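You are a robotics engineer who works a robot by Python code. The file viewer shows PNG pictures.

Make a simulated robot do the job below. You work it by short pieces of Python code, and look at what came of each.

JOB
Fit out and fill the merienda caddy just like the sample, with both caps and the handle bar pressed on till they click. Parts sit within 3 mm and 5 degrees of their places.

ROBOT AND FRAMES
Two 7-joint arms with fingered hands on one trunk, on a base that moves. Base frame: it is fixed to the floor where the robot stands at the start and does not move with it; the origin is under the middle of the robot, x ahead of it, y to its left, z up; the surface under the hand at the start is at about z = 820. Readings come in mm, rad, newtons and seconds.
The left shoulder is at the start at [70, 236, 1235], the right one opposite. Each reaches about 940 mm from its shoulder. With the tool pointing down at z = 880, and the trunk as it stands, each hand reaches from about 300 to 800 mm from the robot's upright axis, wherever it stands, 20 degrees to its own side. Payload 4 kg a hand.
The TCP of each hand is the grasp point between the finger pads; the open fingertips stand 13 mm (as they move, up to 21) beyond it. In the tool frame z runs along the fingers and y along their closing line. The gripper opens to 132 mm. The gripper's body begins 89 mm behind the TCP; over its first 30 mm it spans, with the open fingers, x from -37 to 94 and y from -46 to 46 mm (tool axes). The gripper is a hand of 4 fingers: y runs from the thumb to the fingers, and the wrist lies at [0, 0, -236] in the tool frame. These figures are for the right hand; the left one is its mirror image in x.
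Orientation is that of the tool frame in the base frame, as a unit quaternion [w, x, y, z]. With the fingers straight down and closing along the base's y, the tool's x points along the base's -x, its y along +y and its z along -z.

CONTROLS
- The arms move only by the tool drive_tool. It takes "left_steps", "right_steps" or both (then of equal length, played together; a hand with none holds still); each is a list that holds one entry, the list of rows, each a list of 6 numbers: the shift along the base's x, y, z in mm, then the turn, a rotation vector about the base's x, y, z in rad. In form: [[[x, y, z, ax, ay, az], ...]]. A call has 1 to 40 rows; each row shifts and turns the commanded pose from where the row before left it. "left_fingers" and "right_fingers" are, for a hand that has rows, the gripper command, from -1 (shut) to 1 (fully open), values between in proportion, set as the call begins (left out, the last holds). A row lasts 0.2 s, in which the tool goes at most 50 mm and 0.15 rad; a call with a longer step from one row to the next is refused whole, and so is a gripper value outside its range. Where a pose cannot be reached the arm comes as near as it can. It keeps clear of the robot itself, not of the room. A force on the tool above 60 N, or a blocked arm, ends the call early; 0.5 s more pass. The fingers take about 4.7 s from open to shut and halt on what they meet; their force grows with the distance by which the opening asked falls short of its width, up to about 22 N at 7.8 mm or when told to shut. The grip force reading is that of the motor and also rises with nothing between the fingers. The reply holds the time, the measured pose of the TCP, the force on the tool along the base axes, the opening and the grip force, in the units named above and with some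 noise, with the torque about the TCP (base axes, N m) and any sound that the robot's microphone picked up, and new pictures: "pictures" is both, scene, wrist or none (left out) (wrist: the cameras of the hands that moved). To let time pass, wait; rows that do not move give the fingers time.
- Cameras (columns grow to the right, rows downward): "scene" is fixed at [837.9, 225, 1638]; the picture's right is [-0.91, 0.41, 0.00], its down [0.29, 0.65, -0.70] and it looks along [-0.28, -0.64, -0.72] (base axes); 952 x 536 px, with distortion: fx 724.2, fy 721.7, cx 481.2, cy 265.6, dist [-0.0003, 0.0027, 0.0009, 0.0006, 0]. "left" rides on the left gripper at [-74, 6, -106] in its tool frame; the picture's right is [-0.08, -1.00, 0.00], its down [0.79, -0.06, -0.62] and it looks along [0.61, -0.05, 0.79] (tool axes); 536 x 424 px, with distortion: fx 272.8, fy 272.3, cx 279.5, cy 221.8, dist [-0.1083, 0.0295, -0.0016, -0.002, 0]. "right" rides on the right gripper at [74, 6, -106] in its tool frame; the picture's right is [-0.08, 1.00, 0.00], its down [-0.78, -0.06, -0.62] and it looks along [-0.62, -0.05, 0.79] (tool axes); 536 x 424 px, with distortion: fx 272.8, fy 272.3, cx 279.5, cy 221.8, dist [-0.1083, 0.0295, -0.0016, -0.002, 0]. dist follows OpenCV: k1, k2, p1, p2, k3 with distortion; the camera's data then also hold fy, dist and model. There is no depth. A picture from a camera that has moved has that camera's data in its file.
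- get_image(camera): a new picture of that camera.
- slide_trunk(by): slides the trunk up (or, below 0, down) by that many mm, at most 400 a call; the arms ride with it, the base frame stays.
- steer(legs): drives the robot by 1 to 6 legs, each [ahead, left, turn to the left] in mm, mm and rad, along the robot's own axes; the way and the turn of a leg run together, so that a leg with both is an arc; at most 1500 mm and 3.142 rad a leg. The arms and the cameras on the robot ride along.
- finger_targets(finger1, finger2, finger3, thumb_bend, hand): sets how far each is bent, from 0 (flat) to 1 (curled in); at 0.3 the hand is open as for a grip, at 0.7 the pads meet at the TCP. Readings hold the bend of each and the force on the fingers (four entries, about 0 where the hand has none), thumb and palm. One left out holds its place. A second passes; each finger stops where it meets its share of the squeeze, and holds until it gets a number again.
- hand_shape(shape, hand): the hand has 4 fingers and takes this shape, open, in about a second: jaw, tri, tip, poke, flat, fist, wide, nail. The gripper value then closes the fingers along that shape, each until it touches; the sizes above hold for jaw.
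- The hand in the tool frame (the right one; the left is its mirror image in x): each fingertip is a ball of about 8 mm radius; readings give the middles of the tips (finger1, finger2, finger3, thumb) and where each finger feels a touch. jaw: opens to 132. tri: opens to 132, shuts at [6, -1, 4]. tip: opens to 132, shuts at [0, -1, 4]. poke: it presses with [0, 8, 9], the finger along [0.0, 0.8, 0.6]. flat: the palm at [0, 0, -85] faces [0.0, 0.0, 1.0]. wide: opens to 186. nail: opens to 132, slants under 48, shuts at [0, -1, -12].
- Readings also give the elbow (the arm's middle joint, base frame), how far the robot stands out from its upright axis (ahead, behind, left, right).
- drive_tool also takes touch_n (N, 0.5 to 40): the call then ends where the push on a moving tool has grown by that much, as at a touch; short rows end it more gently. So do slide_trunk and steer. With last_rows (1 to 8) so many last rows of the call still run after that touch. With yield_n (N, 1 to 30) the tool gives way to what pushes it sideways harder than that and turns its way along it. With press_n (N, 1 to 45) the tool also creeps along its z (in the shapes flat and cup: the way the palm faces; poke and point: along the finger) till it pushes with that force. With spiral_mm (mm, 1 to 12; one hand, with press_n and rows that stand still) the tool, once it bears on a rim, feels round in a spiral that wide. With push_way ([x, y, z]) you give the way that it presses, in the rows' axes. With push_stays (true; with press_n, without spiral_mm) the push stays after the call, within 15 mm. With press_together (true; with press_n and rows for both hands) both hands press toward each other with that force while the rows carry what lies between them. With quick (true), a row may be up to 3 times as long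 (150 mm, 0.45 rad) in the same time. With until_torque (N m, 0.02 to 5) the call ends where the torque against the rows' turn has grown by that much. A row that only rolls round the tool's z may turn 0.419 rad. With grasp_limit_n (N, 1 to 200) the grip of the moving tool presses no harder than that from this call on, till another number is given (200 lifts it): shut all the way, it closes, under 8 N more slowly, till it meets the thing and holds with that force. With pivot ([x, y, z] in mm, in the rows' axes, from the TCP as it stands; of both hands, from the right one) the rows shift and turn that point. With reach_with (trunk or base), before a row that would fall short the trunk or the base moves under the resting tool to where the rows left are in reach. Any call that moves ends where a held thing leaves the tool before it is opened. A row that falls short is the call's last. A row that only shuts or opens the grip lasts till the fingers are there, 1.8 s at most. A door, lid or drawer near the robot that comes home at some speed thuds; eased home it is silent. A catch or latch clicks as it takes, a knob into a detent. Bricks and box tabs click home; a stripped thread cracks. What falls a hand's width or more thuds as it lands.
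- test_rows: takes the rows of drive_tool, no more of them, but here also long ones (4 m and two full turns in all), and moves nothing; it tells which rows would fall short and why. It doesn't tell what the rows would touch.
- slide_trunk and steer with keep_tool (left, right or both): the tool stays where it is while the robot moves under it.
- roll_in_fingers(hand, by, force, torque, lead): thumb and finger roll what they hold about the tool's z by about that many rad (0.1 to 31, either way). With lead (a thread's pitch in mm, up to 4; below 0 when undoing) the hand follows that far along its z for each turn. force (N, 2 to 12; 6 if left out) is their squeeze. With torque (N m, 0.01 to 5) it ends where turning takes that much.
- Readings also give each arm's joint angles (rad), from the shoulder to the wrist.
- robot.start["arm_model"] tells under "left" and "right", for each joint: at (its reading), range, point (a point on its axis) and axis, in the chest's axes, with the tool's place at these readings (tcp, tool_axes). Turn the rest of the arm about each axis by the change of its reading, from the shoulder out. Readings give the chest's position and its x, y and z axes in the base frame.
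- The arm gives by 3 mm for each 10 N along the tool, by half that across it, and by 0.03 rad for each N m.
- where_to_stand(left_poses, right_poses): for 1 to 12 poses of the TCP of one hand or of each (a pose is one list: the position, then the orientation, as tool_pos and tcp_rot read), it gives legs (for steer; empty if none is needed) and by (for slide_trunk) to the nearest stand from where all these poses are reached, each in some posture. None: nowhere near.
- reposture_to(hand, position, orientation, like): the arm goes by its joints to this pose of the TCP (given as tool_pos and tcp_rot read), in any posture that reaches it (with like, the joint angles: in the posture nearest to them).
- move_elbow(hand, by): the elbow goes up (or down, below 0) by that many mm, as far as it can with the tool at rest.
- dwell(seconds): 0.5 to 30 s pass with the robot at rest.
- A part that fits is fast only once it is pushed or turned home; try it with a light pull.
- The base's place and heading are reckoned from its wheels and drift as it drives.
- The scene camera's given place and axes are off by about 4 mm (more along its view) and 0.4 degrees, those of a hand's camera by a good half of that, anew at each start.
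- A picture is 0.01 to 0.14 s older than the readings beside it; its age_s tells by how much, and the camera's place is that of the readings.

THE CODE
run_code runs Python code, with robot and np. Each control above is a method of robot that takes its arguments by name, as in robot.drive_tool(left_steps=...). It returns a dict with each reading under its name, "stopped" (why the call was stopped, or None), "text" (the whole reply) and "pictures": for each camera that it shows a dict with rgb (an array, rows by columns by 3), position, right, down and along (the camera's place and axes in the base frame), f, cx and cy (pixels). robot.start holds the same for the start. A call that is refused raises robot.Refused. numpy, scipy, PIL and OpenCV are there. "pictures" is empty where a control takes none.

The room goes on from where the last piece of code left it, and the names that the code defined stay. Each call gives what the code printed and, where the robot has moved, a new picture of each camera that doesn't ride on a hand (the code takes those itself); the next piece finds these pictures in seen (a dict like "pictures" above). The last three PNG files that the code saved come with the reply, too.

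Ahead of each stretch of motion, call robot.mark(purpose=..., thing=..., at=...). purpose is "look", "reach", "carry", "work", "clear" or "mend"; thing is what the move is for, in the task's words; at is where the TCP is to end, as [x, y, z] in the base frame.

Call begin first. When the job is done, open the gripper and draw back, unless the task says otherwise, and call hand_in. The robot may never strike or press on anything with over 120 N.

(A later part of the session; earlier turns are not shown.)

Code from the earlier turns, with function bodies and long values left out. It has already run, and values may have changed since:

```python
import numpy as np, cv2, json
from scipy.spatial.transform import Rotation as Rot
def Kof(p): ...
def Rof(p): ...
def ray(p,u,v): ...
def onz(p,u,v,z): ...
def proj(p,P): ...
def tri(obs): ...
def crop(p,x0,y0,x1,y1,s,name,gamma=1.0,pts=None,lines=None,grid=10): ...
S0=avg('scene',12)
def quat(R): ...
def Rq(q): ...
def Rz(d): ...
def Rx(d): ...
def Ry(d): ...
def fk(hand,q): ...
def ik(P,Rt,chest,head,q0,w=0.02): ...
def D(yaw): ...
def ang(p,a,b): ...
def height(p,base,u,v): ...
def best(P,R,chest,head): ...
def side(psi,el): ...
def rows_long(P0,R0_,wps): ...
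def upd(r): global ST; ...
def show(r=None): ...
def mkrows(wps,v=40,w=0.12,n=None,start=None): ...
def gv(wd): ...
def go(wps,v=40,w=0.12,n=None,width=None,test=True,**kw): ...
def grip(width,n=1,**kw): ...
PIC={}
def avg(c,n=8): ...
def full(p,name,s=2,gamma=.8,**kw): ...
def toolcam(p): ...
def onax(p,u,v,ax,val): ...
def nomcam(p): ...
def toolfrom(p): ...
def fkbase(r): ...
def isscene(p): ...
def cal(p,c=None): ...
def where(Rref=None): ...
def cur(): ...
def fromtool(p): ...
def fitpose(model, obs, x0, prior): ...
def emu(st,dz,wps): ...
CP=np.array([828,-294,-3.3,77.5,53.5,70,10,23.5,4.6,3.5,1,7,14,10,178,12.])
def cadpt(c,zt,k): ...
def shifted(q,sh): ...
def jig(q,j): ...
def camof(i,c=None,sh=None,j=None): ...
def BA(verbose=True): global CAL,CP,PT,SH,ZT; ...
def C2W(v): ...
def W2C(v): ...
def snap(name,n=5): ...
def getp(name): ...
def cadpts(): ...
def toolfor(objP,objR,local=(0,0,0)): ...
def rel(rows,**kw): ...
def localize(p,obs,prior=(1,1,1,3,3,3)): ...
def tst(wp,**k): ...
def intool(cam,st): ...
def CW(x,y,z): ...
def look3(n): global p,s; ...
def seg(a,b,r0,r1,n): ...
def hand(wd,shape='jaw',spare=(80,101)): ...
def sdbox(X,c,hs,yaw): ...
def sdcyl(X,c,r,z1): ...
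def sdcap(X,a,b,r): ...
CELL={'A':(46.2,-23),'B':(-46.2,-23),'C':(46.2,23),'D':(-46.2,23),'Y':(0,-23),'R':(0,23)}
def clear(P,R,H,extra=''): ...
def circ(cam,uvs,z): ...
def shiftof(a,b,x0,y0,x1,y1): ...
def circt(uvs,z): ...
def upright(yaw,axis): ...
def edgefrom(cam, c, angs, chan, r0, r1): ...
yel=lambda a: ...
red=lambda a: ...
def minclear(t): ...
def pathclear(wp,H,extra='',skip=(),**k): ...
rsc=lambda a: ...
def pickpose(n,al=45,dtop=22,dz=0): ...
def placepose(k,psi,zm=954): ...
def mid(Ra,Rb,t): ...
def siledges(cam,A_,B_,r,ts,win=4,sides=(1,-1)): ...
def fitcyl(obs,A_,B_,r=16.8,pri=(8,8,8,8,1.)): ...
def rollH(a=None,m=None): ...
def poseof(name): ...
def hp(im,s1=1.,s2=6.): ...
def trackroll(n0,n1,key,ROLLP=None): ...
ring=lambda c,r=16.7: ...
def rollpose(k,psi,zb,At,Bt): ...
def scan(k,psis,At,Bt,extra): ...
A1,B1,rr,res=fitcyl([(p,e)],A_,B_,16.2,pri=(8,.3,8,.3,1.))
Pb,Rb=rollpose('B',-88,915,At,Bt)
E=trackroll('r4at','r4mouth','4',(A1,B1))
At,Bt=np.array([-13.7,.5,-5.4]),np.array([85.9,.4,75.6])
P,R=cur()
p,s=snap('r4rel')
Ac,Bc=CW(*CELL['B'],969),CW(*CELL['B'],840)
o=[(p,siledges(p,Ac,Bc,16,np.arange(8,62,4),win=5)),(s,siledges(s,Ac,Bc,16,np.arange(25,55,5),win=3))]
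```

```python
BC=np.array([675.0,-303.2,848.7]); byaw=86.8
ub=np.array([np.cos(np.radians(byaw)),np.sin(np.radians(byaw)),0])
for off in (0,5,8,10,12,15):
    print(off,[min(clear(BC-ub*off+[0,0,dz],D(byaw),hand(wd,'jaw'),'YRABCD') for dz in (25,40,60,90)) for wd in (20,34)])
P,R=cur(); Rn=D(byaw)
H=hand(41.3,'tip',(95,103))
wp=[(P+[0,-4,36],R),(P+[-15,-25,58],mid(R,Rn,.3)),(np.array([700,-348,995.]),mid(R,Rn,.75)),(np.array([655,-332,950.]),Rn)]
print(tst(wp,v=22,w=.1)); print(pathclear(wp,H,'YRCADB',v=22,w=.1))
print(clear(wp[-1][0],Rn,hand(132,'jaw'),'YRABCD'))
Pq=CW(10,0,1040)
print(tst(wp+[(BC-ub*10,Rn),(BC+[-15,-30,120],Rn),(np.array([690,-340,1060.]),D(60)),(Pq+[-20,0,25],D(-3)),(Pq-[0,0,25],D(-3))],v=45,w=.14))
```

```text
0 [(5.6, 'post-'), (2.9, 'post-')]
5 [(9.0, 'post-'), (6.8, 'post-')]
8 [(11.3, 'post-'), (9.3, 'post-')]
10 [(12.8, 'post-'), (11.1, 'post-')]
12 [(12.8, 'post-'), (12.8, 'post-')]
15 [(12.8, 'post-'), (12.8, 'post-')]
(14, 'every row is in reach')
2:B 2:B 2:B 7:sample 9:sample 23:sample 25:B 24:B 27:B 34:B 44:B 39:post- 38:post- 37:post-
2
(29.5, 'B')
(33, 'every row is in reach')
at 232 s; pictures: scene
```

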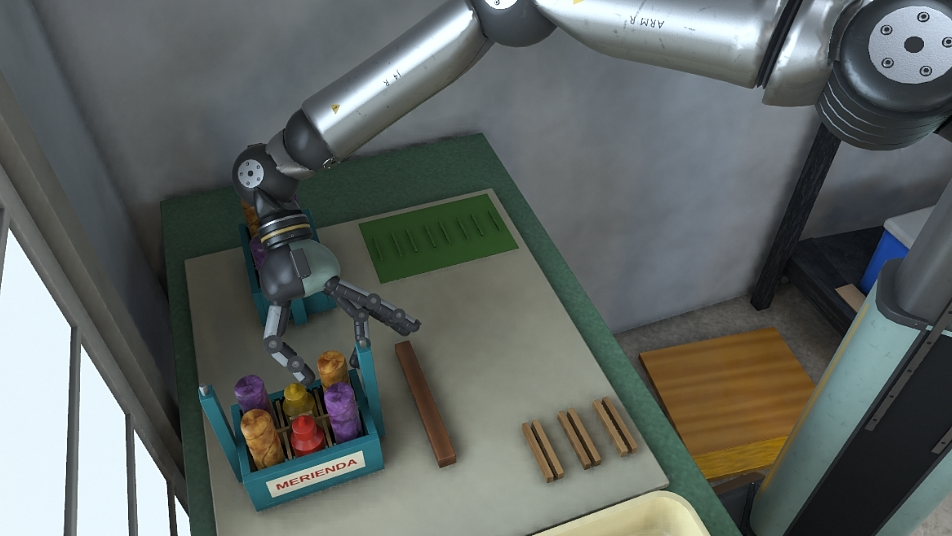

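```python
wp=[(P+[0,-1,36],R),(P+[-3,-12,58],mid(R,Rn,.33)),(P+[-35,-30,62],mid(R,Rn,.6)),(np.array([695,-345,995.]),mid(R,Rn,.85)),(np.array([660,-328,950.]),Rn)]
print(tst(wp,v=20,w=.1)); c=pathclear(wp,H,'YRCAD',v=20,w=.1); pathclear(wp,H,'YRCADB',v=20,w=.1)
c2=clear(wp[-1][0],Rn,hand(132,'jaw'),'YRABCD'); print(c,c2)
assert c>=4 and c2[0]>15
robot.mark(purpose='reach',thing='handle bar',at=[float(x) for x in BC-ub*8])
r=go(wp,v=20,w=.1)
r=upd(robot.hand_shape(shape='jaw',hand='right')); show(r)
P,R=where(Rn)
p,s=snap('barpre')
BCOR=np.array([[680.0,-398.8,848.7],[659.3,-397.9,848.7],[690.5,-208.7,848.7],[670.1,-207.4,848.7]])
full(p,'a.png',pts=np.r_[BCOR,cadpts()]); crop(s,180,320,480,520,4,'c.png',.8,grid=20,pts=BCOR)
```

```text
(15, 'every row is in reach')
7:Y 10:post- 11:post- 12:post- 15:post- 20:post- 26:post- 36:post- 43:post- 41:post- 42:post- 41:post- 34:post- 32:post- 31:post-
2:B 2:B 2:B 10:B 15:post- 20:post- 26:post- 29:B 31:B 32:B 36:B 41:post- 34:post- 32:post- 31:post-
7 (23.3, 'B')
t 235.4 stop: None | P [660.4, -328.4, 953.2] q [0.001, -0.687, 0.727, 0.001] F [0.2, 0.1, 0.3] T [-0.02, 0.02, -0.01] w 41.3 g 0.1
   tips [[22.3, 102.2, -12.1], [0.1, 28.7, 5.0], [-22.5, 102.8, -12.2], [-0.2, -29.3, 2.9]] ff [0.0, 0.1, 0.0, 0.0, 0.1, 0.1] q [-0.222, 2.293, -1.021, 1.976, -0.204, 0.305, -0.508] chest [79.4, -1.6, 1316.2]
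   extra {"right joints allow a turn about the tool's z of": [3.665, -2.793]}
t 236.3 stop: None | P [660.5, -328.4, 953.1] q [0.001, -0.687, 0.727, 0.001] F [-0.2, -0.6, -0.4] T [-0.02, 0.01, 0.01] w 131.3 g 0.1
   tips [[23.4, 75.8, 4.6], [-0.5, 71.5, 5.8], [-24.0, 74.9, 5.2], [0.2, -73.2, 5.7]] ff [0.0, 0.0, 0.0, 0.0, 0.0, 0.1] q [-0.222, 2.293, -1.021, 1.976, -0.204, 0.307, -0.508] chest [79.5, -1.5, 1316.2]
world TCP [ 660.5 -328.4  953.1] [0.16, -0.0, -0.04]
at 236 s; pictures: scene, a.png, c.png
```

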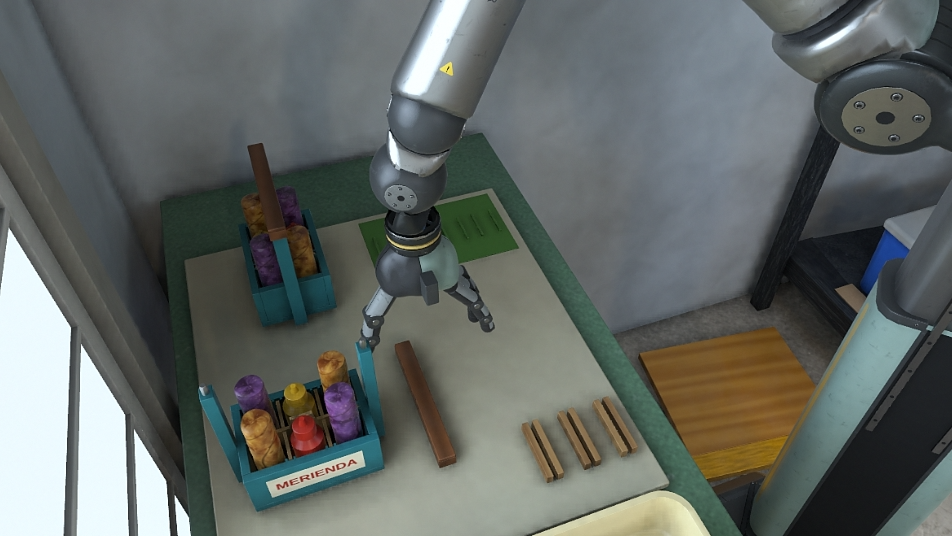

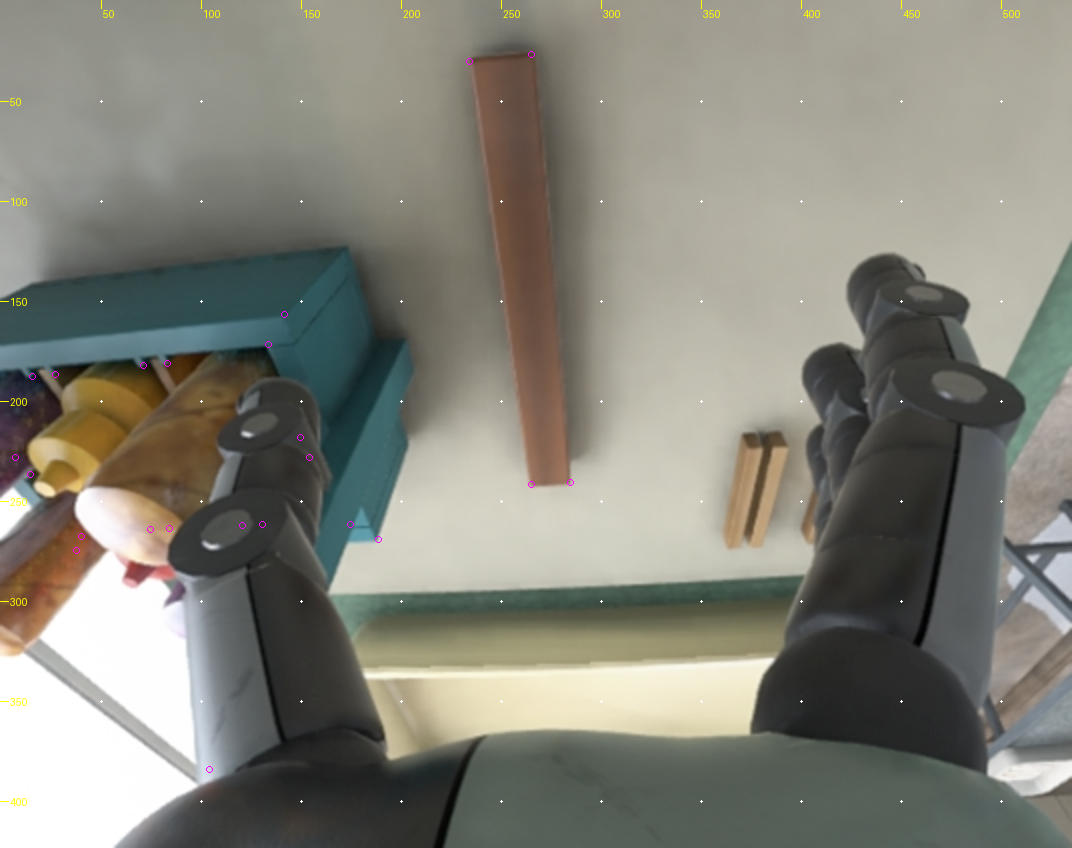

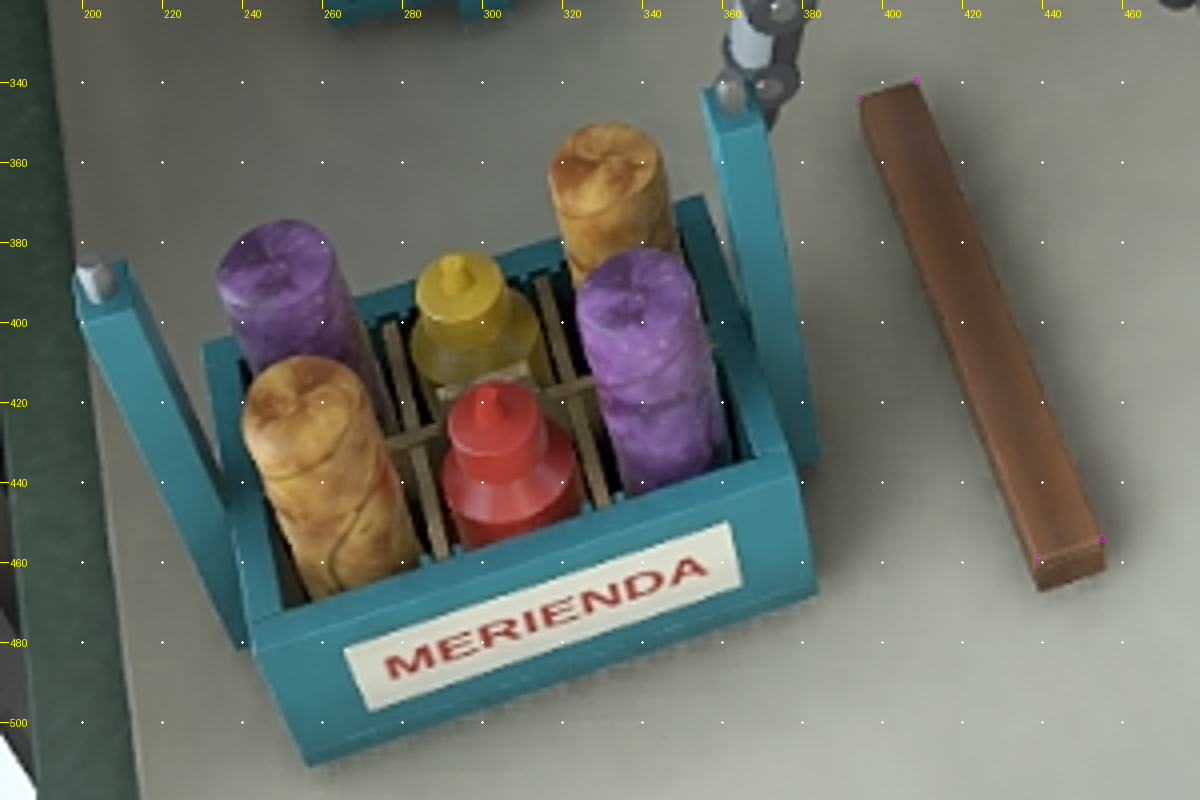

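```python
crop(p,225,15,280,50,16,'a.png',.8,grid=5); crop(p,250,222,300,252,16,'b.png',.8,grid=5); crop(s,428,445,464,475,20,'c.png',.8,grid=5)
print(CP,ZT)
```

```text
[ 827.3 -291.6   -3.    77.1   53.7   68.6    9.8   23.     4.8    3.2   -0.6    9.1   13.5    8.6  172.2   13.5] 833.5612469895689
at 236 s; pictures: a.png, b.png, c.png
```

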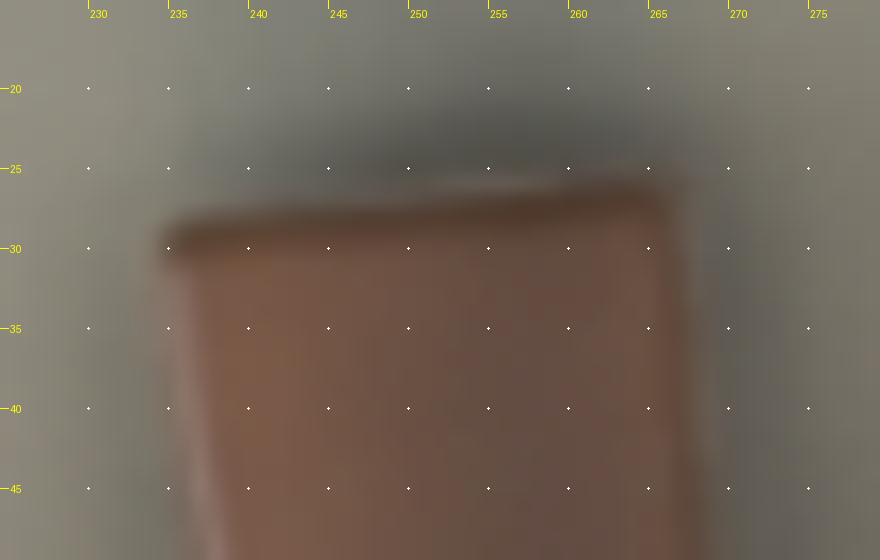

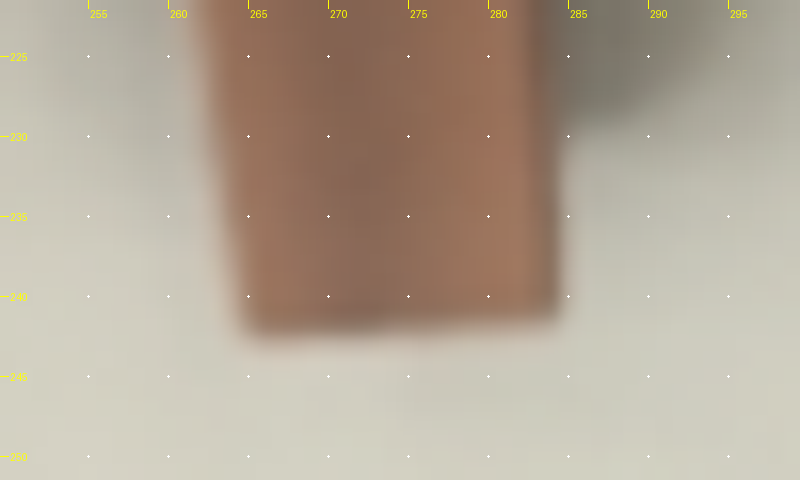

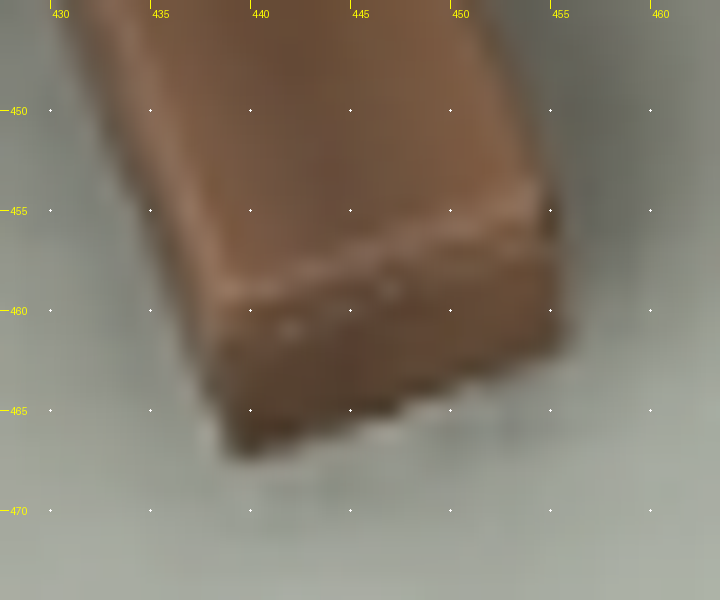

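```python
uv=[(234.3,28.2),(266.8,25.9),(264.3,242.7),(284.7,241.7)]
for z in (847.5,848.7,850):
    X=np.array([onz(p,u,v,z) for u,v in uv]); a=(X[0]+X[1])/2; b=(X[2]+X[3])/2
    print(z,X[:,:2].round(1).tolist(),'L',np.linalg.norm(b-a).round(1),'W',np.linalg.norm(X[0]-X[1]).round(1),np.linalg.norm(X[2]-X[3]).round(1),'c',(a+b)/2,'yaw',np.degrees(np.arctan2(*(b-a)[[1,0]])).round(2))
print(onz(s,438.8,467.8,833.6),onz(s,456.2,462.3,833.6))
for z in (847,849,851): print(onz(s,437.9,459.6,z),onz(s,455.2,454.2,z))
Pn=BC-ub*8; Pn[2]=848
wp=[(np.array([668,-324,915.]),Rn),(Pn+[0,-3,32],Rn)]
rows=mkrows(wp,v=10,n=18); Pq=P.copy(); out=[]
for i,rw in enumerate(rows):
    Pq=Pq+rw[:3]; wd=max(32,132-(i+1)*.2*26); out.append(clear(Pq,Rn,hand(wd,'jaw'),'YRABCD'))
print(out)
```

```text
847.5 [[679.8, -399.9], [658.2, -398.2], [692.1, -206.7], [670.3, -205.2]] L 193.5 W 21.6 21.9 c [ 675.1 -302.5  847.5] yaw 86.39
848.7 [[679.6, -400.0], [658.2, -398.2], [691.9, -207.8], [670.2, -206.3]] L 192.4 W 21.5 21.8 c [ 675.  -303.1  848.7] yaw 86.39
850 [[679.5, -400.0], [658.1, -398.3], [691.7, -209.0], [670.0, -207.5]] L 191.3 W 21.4 21.7 c [ 674.8 -303.7  850. ] yaw 86.39
[ 692.3 -206.6  833.6] [ 670.  -204.7  833.6]
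[ 691.5 -210.   847. ] [ 669.5 -208.2  847. ]
[ 691.8 -209.   849. ] [ 670.  -207.1  849. ]
[ 692.2 -207.9  851. ] [ 670.4 -206.   851. ]
[(25.1, 'B'), (26.5, 'post-'), (26.3, 'post-'), (26.1, 'post-'), (25.8, 'post-'), (24.4, 'caddy'), (22.6, 'caddy'), (21.6, 'caddy'), (21.4, 'caddy'), (20.1, 'post-'), (18.1, 'post-'), (16.6, 'post-'), (15.7, 'post-'), (14.8, 'post-'), (14.0, 'post-'), (13.0, 'post-'), (12.0, 'post-'), (11.8, 'post-')]
at 236 s; pictures: none, as the robot has not moved
```

```python
BC=np.array([675.0,-303.1,848.7]); byaw=86.4; ub=np.array([np.cos(np.radians(byaw)),np.sin(np.radians(byaw)),0]); Rn=D(byaw)
Pn=BC-ub*7+Rn[:,1]*.7; Pn[2]=848
wp=[(np.array([667,-324,915.]),Rn),(Pn+[0,-1.5,27],Rn)]
r=go(wp,v=10,n=18,width=34)
P,R=where(Rn); print(Pn)
p,s=snap('barover')
BCOR=np.array([BC+ub*a*96.2+np.cross(ub,[0,0,1])*b*10.8 for a in (-1,1) for b in (1,-1)])
full(p,'a.png',pts=np.r_[BCOR,cadpts()],lines=[(BCOR[0],BCOR[2]),(BCOR[1],BCOR[3])]); crop(s,300,300,500,480,5,'c.png',.8,grid=20,pts=BCOR)
```

```text
t 240.3 stop: None | P [673.5, -310.3, 875.2] q [-0.001, -0.684, 0.73, 0.003] F [0.3, -0.1, 0.7] T [0.03, -0.02, 0.01] w 34.2 g 0.1
   tips [[23.3, 25.2, 4.9], [-0.3, 26.1, 5.0], [-22.7, 25.1, 5.3], [0.5, -27.1, 3.6]] ff [0.0, 0.0, 0.0, 0.0, 0.0, 0.1] q [-0.387, 2.084, -0.829, 1.854, -0.274, 0.202, -0.501] chest [79.7, -1.5, 1315.9]
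   extra {"right joints allow a turn about the tool's z of": [3.665, -2.967]}
world TCP [ 673.5 -310.3  875.2] [0.17, 0.32, -0.13]
[ 673.9 -310.   848. ]
at 240 s; pictures: scene, a.png, c.png
```

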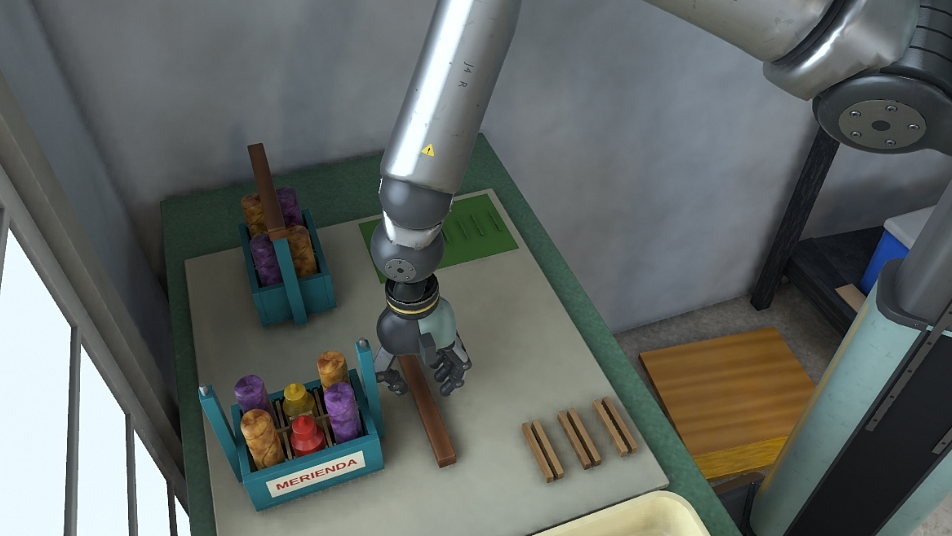

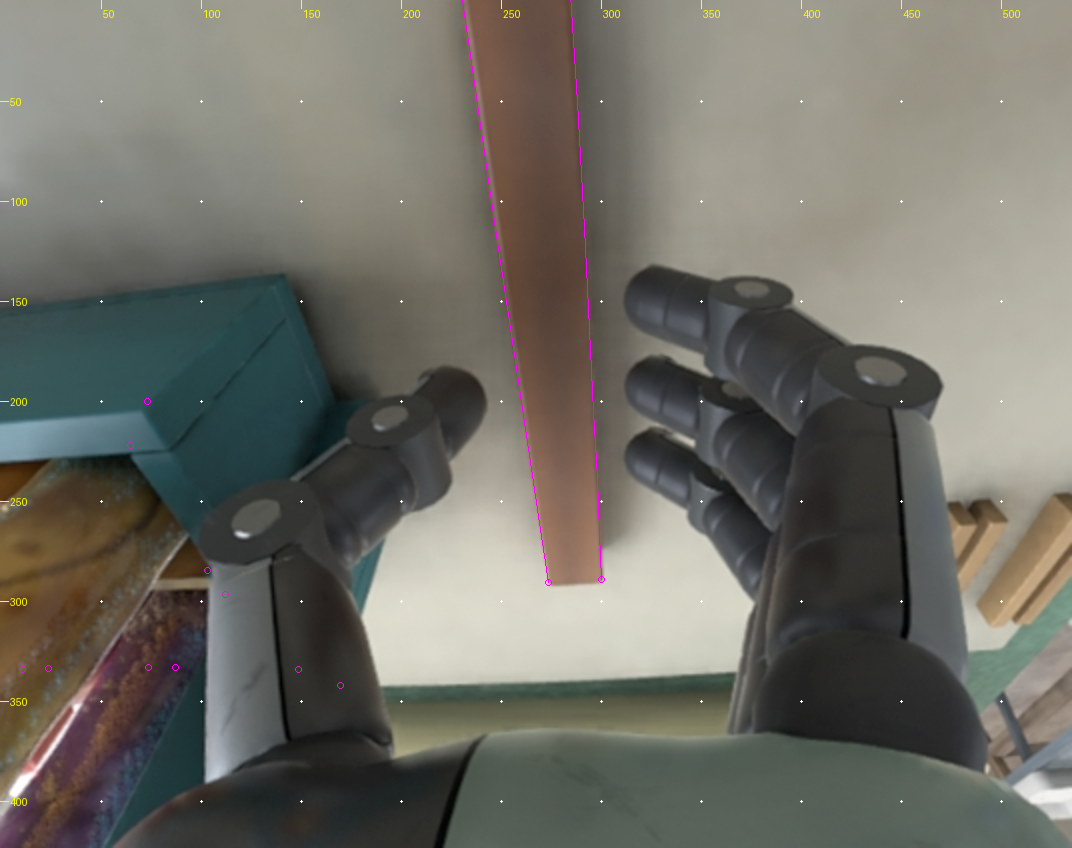

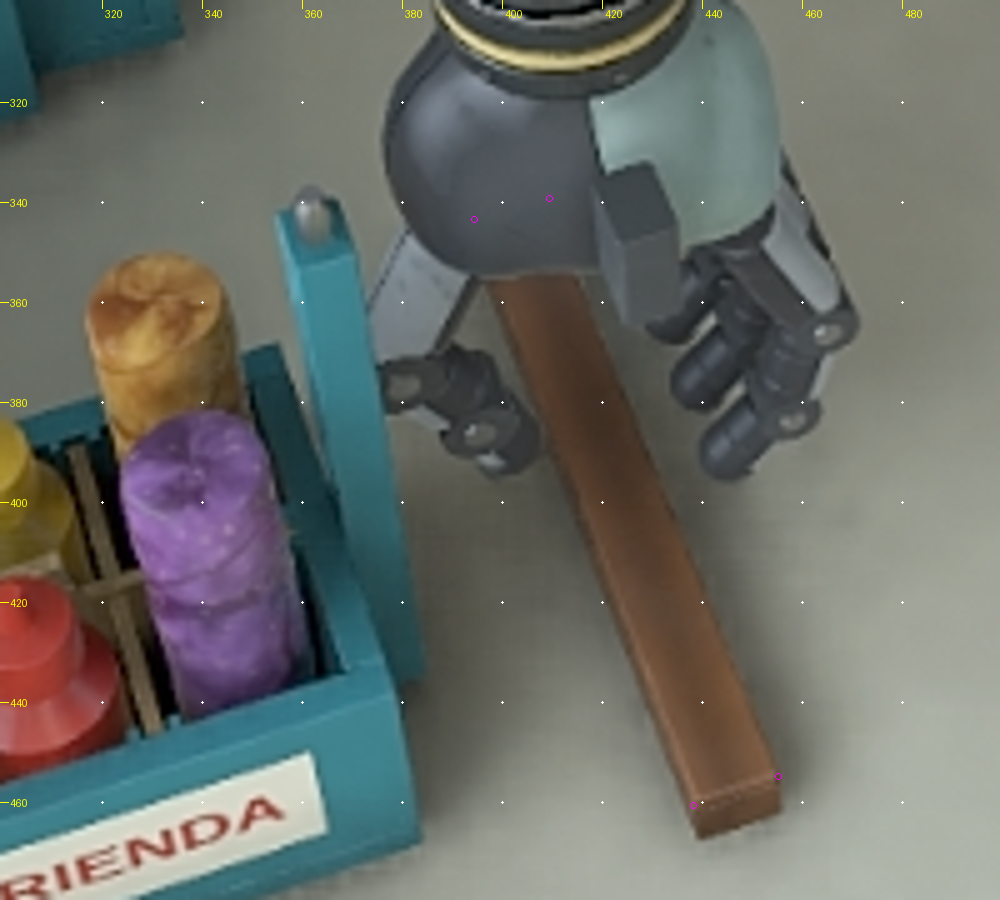

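```python
Rg=D(byaw)@Rx(-2.3)
Pn=BC-ub*7+Rn[:,1]*.3; Pn[2]=847.6
wp=[(Pn,Rg)]
assert pathclear(wp,hand(34,'jaw'),'YRABCD',skip=('table',),v=6)>=3
r=go(wp,v=6,touch_n=4)
P,R=where(Rg)
p,s=snap('barat')
full(p,'a.png',pts=np.r_[BCOR,cadpts()],lines=[(BCOR[0],BCOR[2]),(BCOR[1],BCOR[3])]); crop(s,300,300,500,480,5,'c.png',.8,grid=20,pts=BCOR)
```

```text
9:post- 9:post- 9:bar 6:bar 5:bar 5:bar 5:bar
t 242.3 stop: None | P [673.1, -309.5, 847.7] q [-0.013, -0.685, 0.729, 0.009] F [0.2, -1.0, 2.4] T [0.02, -0.05, -0.02] w 34.2 g 0.0
   tips [[23.3, 25.2, 4.9], [-0.3, 26.1, 5.0], [-22.7, 25.1, 5.3], [0.5, -27.1, 3.6]] ff [0.0, 0.0, 0.0, 0.0, 2.0, 0.0] q [-0.466, 2.004, -0.728, 1.784, -0.337, 0.201, -0.525] chest [79.4, -1.4, 1315.9]
   extra {'right_touch': [None, None, None, [-2.3, -29.8, 13.8]], "right joints allow a turn about the tool's z of": [3.665, -2.793]}
world TCP [ 673.1 -309.5  847.7] [-0.41, -0.5, 0.04]
at 242 s; pictures: scene, a.png, c.png
```

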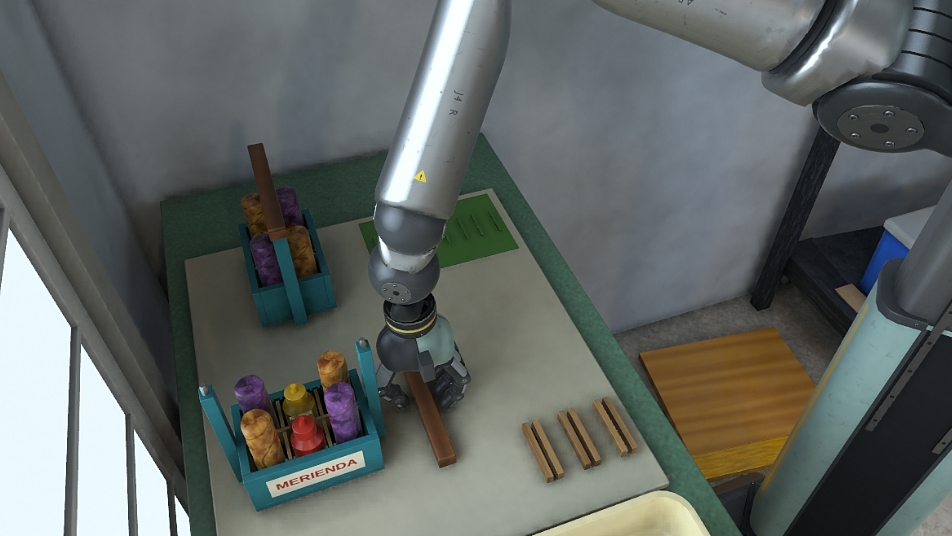

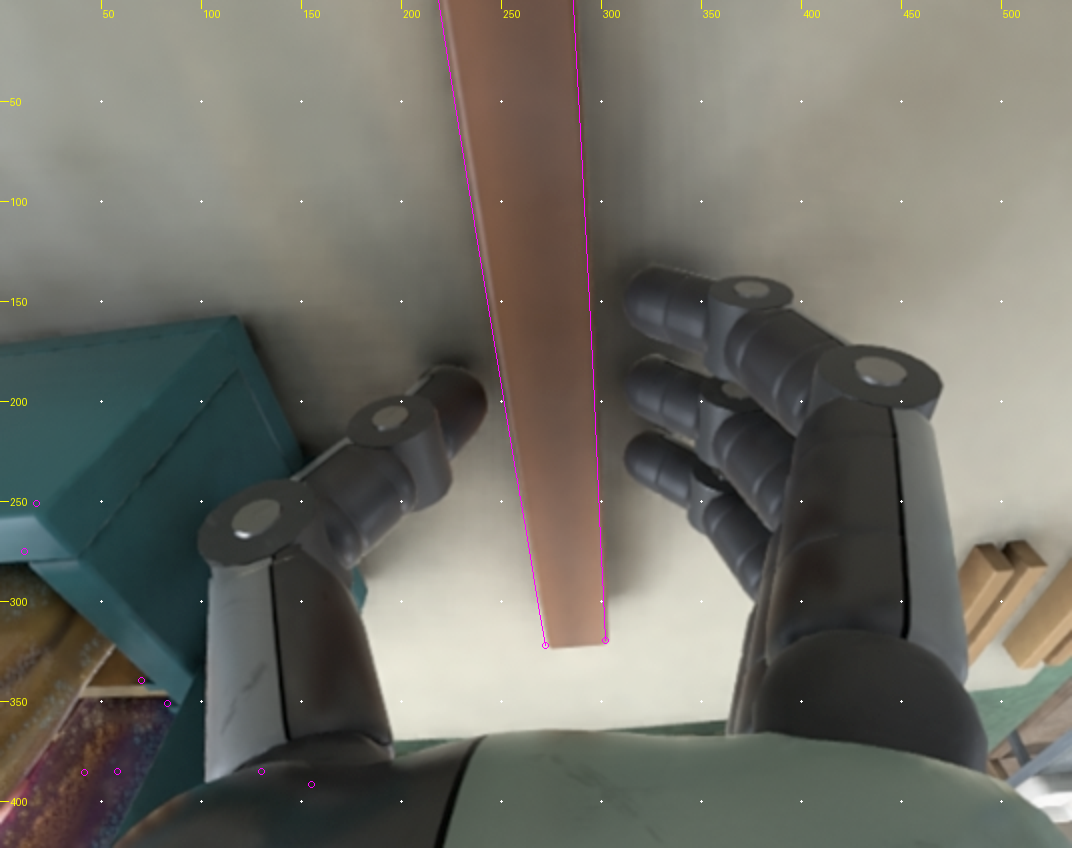

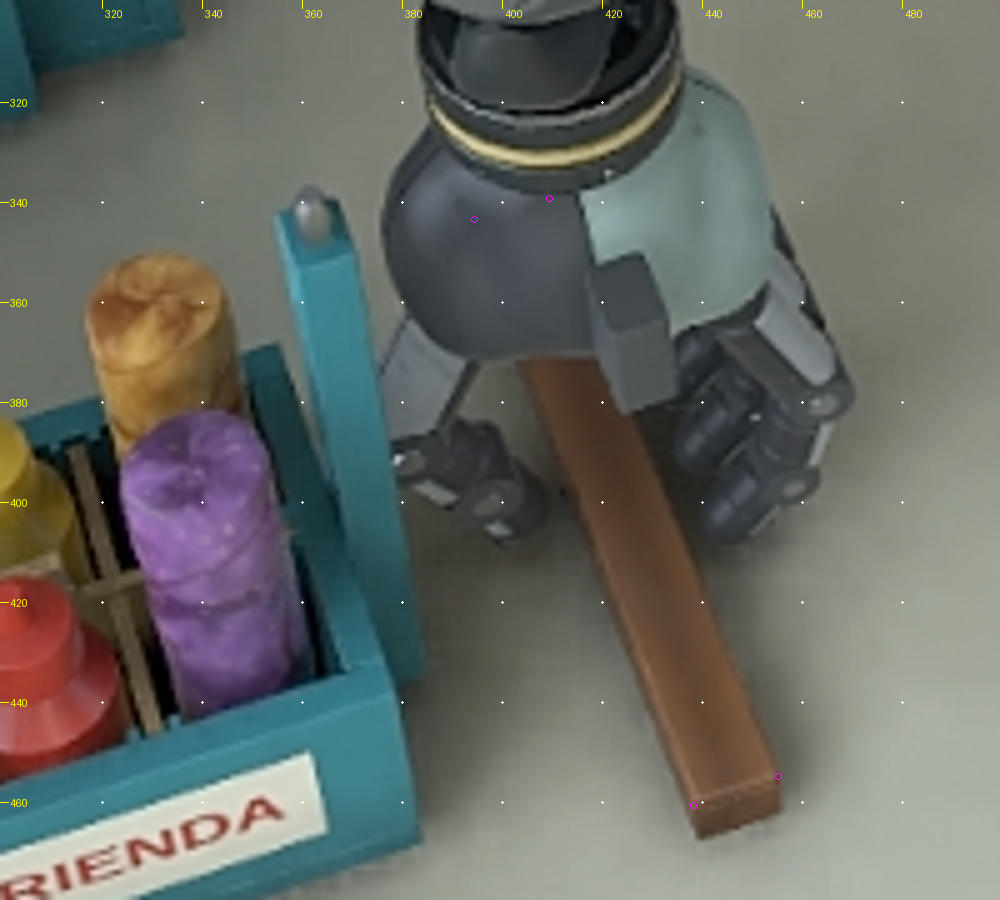

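```python
r=rel([[.5,0,.9]]+[[0,0,0]]*5,width=0,grasp_limit_n=22)
P,R=where(Rg)
p,s=snap('bargrip')
full(p,'a.png',pts=np.r_[BCOR,cadpts()],lines=[(BCOR[0],BCOR[2]),(BCOR[1],BCOR[3])]); crop(s,300,300,500,480,5,'c.png',.8,grid=20,pts=BCOR)
print(shiftof(PIC['barat'][1],s,425,440,465,475))
```

```text
t 243.9 stop: None | P [673.6, -309.6, 847.6] q [-0.014, -0.685, 0.729, 0.01] F [1.3, 0.0, 0.5] T [0.01, -0.01, -0.02] w 17.9 g 21.9
   tips [[23.2, 16.8, 5.4], [0.5, 15.2, 4.9], [-23.5, 15.2, 5.3], [-0.4, -17.8, 2.9]] ff [6.8, 7.2, 7.0, 0.0, 21.0, 0.0] q [-0.468, 2.004, -0.726, 1.782, -0.337, 0.204, -0.525] chest [79.8, -1.5, 1315.9]
   extra {'right_mean force': [0.03, 0.06, 0.61], 'right_touch': [[23.5, 10.9, 5.3], [0.4, 11.1, 5.2], [-22.7, 11.0, 4.7], [-0.7, -10.8, 2.4]], "right joints allow a turn about the tool's z of": [3.665, -2.793]}
world TCP [ 673.6 -309.6  847.6] [-0.41, -0.34, 0.04]
(0.99, [-1.5399999618530273, 0.5699999928474426])
at 244 s; pictures: scene, a.png, c.png
```

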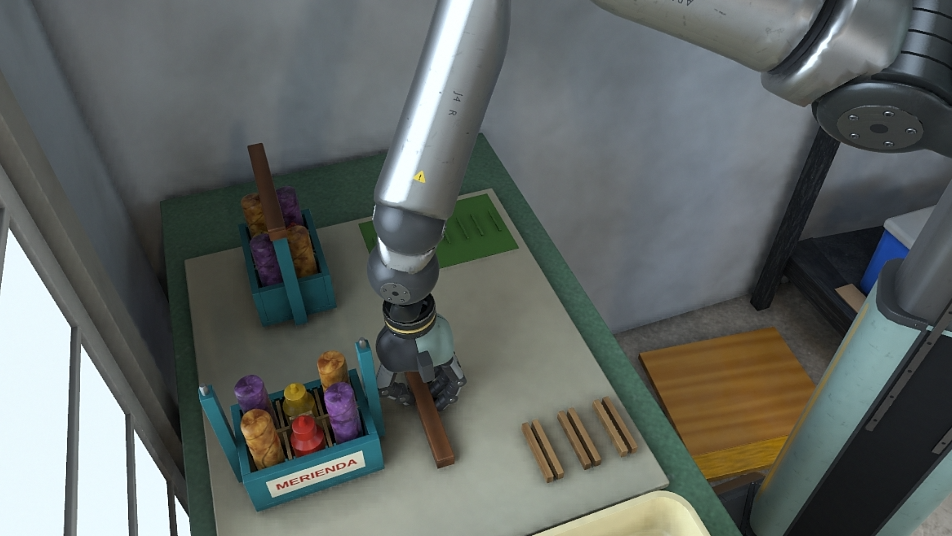

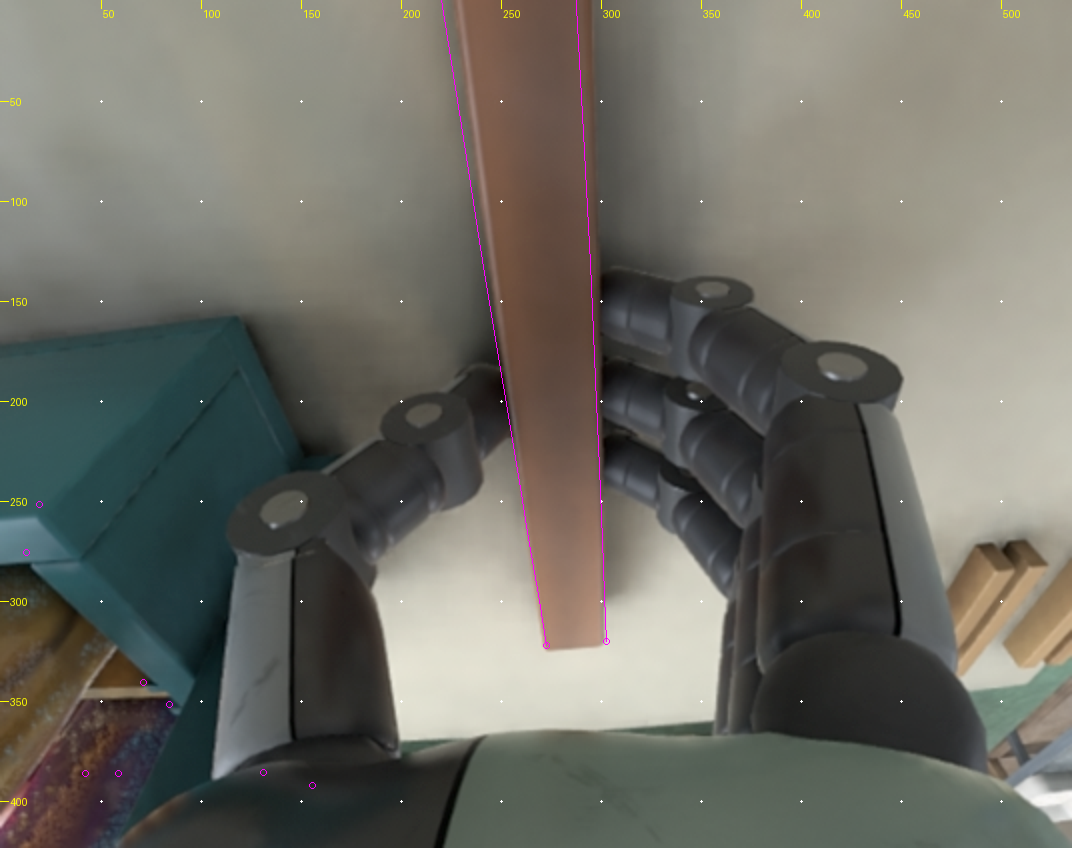

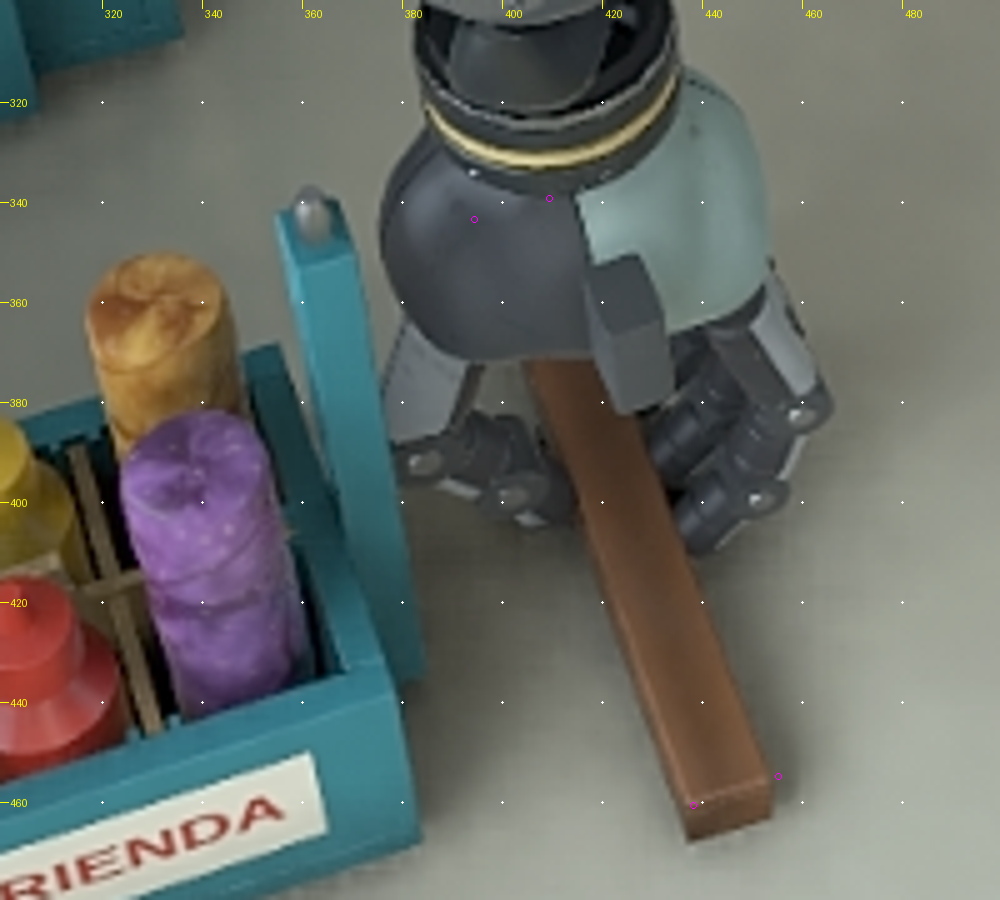

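```python
P0,R0=cur()
by=byaw-1.1
Rbar=D(by)   # bar frame: x along the bar (towards the camera), z down, origin at the middle of its top
hR=R0.T@Rbar; ht=R0.T@(np.array([674.2,-302.8,848.7])-P0); print(ht,np.degrees(Rot.from_matrix(hR).as_rotvec()))
def barH(): return np.array([np.r_[ht+hR@[x,y,7.6],8.5] for x in np.linspace(-89,89,24) for y in (-4,4)])
H=np.r_[hand(19,'jaw'),barH()]
Pt,Rt=toolfor(CW(0,0,1019.3+15.2+9),D(CP[2]))
print(Pt)
wp=[(P0+[-4,-2,40],R0),(np.array([660,-322,975.]),mid(R0,Rt,.08)),(np.array([672,-330,1055.]),mid(R0,Rt,.35)),(np.array([745,-308,1072.]),mid(R0,Rt,.8)),(Pt+[-14,0,18],Rt),(Pt,Rt)]
print(tst(wp,v=26,w=.11)); print(pathclear(wp,H,'YRABCD',skip=('bar','table'),v=26,w=.11))
```

```text
[-6.8 -0.1 -1.2] [ 1.9 -0.4  1.1]
[ 820.5 -291.2 1042.4]
(21, 'every row is in reach')
10:post- 10:post- 12:post- 15:post- 23:post- 29:post- 37:post- 36:post- 33:post- 30:post- 28:post- 28:post- 31:post- 34:post- 36:post- 39:post- 37:post- 32:post- 25:post- 13:post- 8:post-
8
at 244 s; pictures: scene
```

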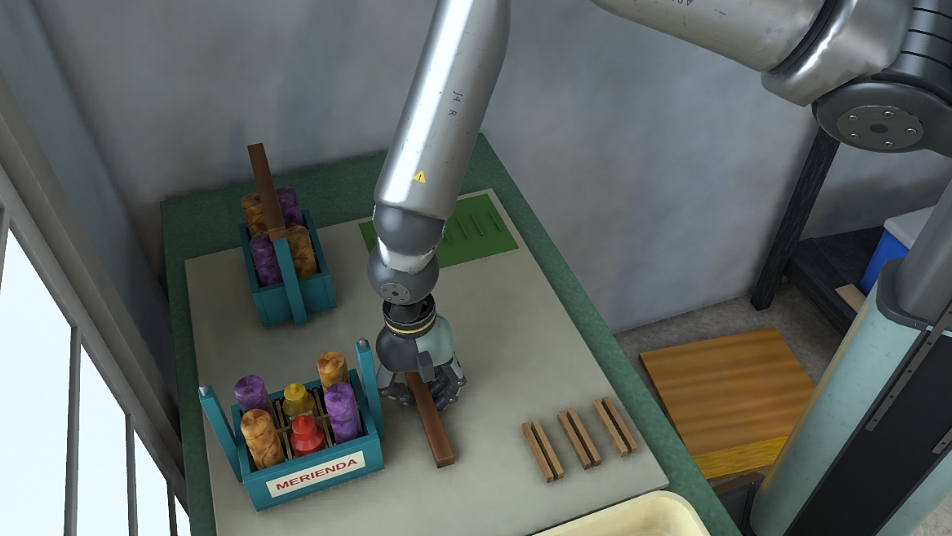

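```python
Ps=Pt+Rt[:,1]*-19+[0,0,2]
wp=[(P0+[-4,-2,40],R0),(np.array([660,-325,975.]),mid(R0,Rt,.08)),(np.array([675,-338,1055.]),mid(R0,Rt,.35)),(np.array([750,-335,1068.]),mid(R0,Rt,.8)),(Ps+[-10,-12,12],Rt),(Ps,Rt)]
assert pathclear(wp,H,'YRABCD',skip=('bar','table'),v=24,w=.11)>=5
robot.mark(purpose='carry',thing='handle bar',at=[float(x) for x in Pt-[0,0,22.5]])
r=go(wp,v=24,w=.11)
P,R=where(Rt)
p,s=snap('barside',8)
BM=np.array([[a*96.2,b*10.8,z] for z in (0,15.2) for a in (1,-1) for b in (1,-1)])
barW=lambda P,R:P+(ht+BM@hR.T)@R.T
X=barW(P,R)
full(p,'a.png',pts=np.r_[X[:4],cadpts()],lines=[(X[0],X[2]),(X[1],X[3])]); crop(s,170,290,400,460,5,'c.png',.8,grid=20,pts=np.r_[X,cadpts()])
```

```text
10:post- 10:post- 12:post- 15:post- 21:post- 28:post- 34:post- 41:post- 32:post- 27:post- 25:post- 24:post- 26:post- 29:post- 35:post- 39:post- 41:post- 43:post- 38:post+ 29:post- 17:post- 12:post+
t 248.8 stop: None | P [819.3, -313.1, 1043.8] q [-0.004, 0.016, 1.0, 0.017] F [0.6, 0.3, -0.5] T [-0.04, 0.0, -0.01] w 17.5 g 22.3
   tips [[22.7, 15.9, 5.0], [0.5, 15.2, 4.9], [-23.5, 15.2, 5.3], [-0.4, -17.8, 2.9]] ff [6.5, 7.4, 6.5, 0.0, 20.7, 0.0] q [-0.274, 2.122, -0.504, 1.384, -0.812, 0.689, 0.763] chest [80.3, -2.0, 1317.4]
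   extra {'right_touch': [[23.6, 11.6, 5.3], [0.6, 9.8, 5.4], [-23.7, 10.1, 5.2], [0.8, -11.9, 2.8]], "right joints allow a turn about the tool's z of": [2.618, -4.887]}
world TCP [ 819.3 -313.1 1043.8] [0.01, 0.1, 0.06]
at 249 s; pictures: scene, a.png, c.png
```

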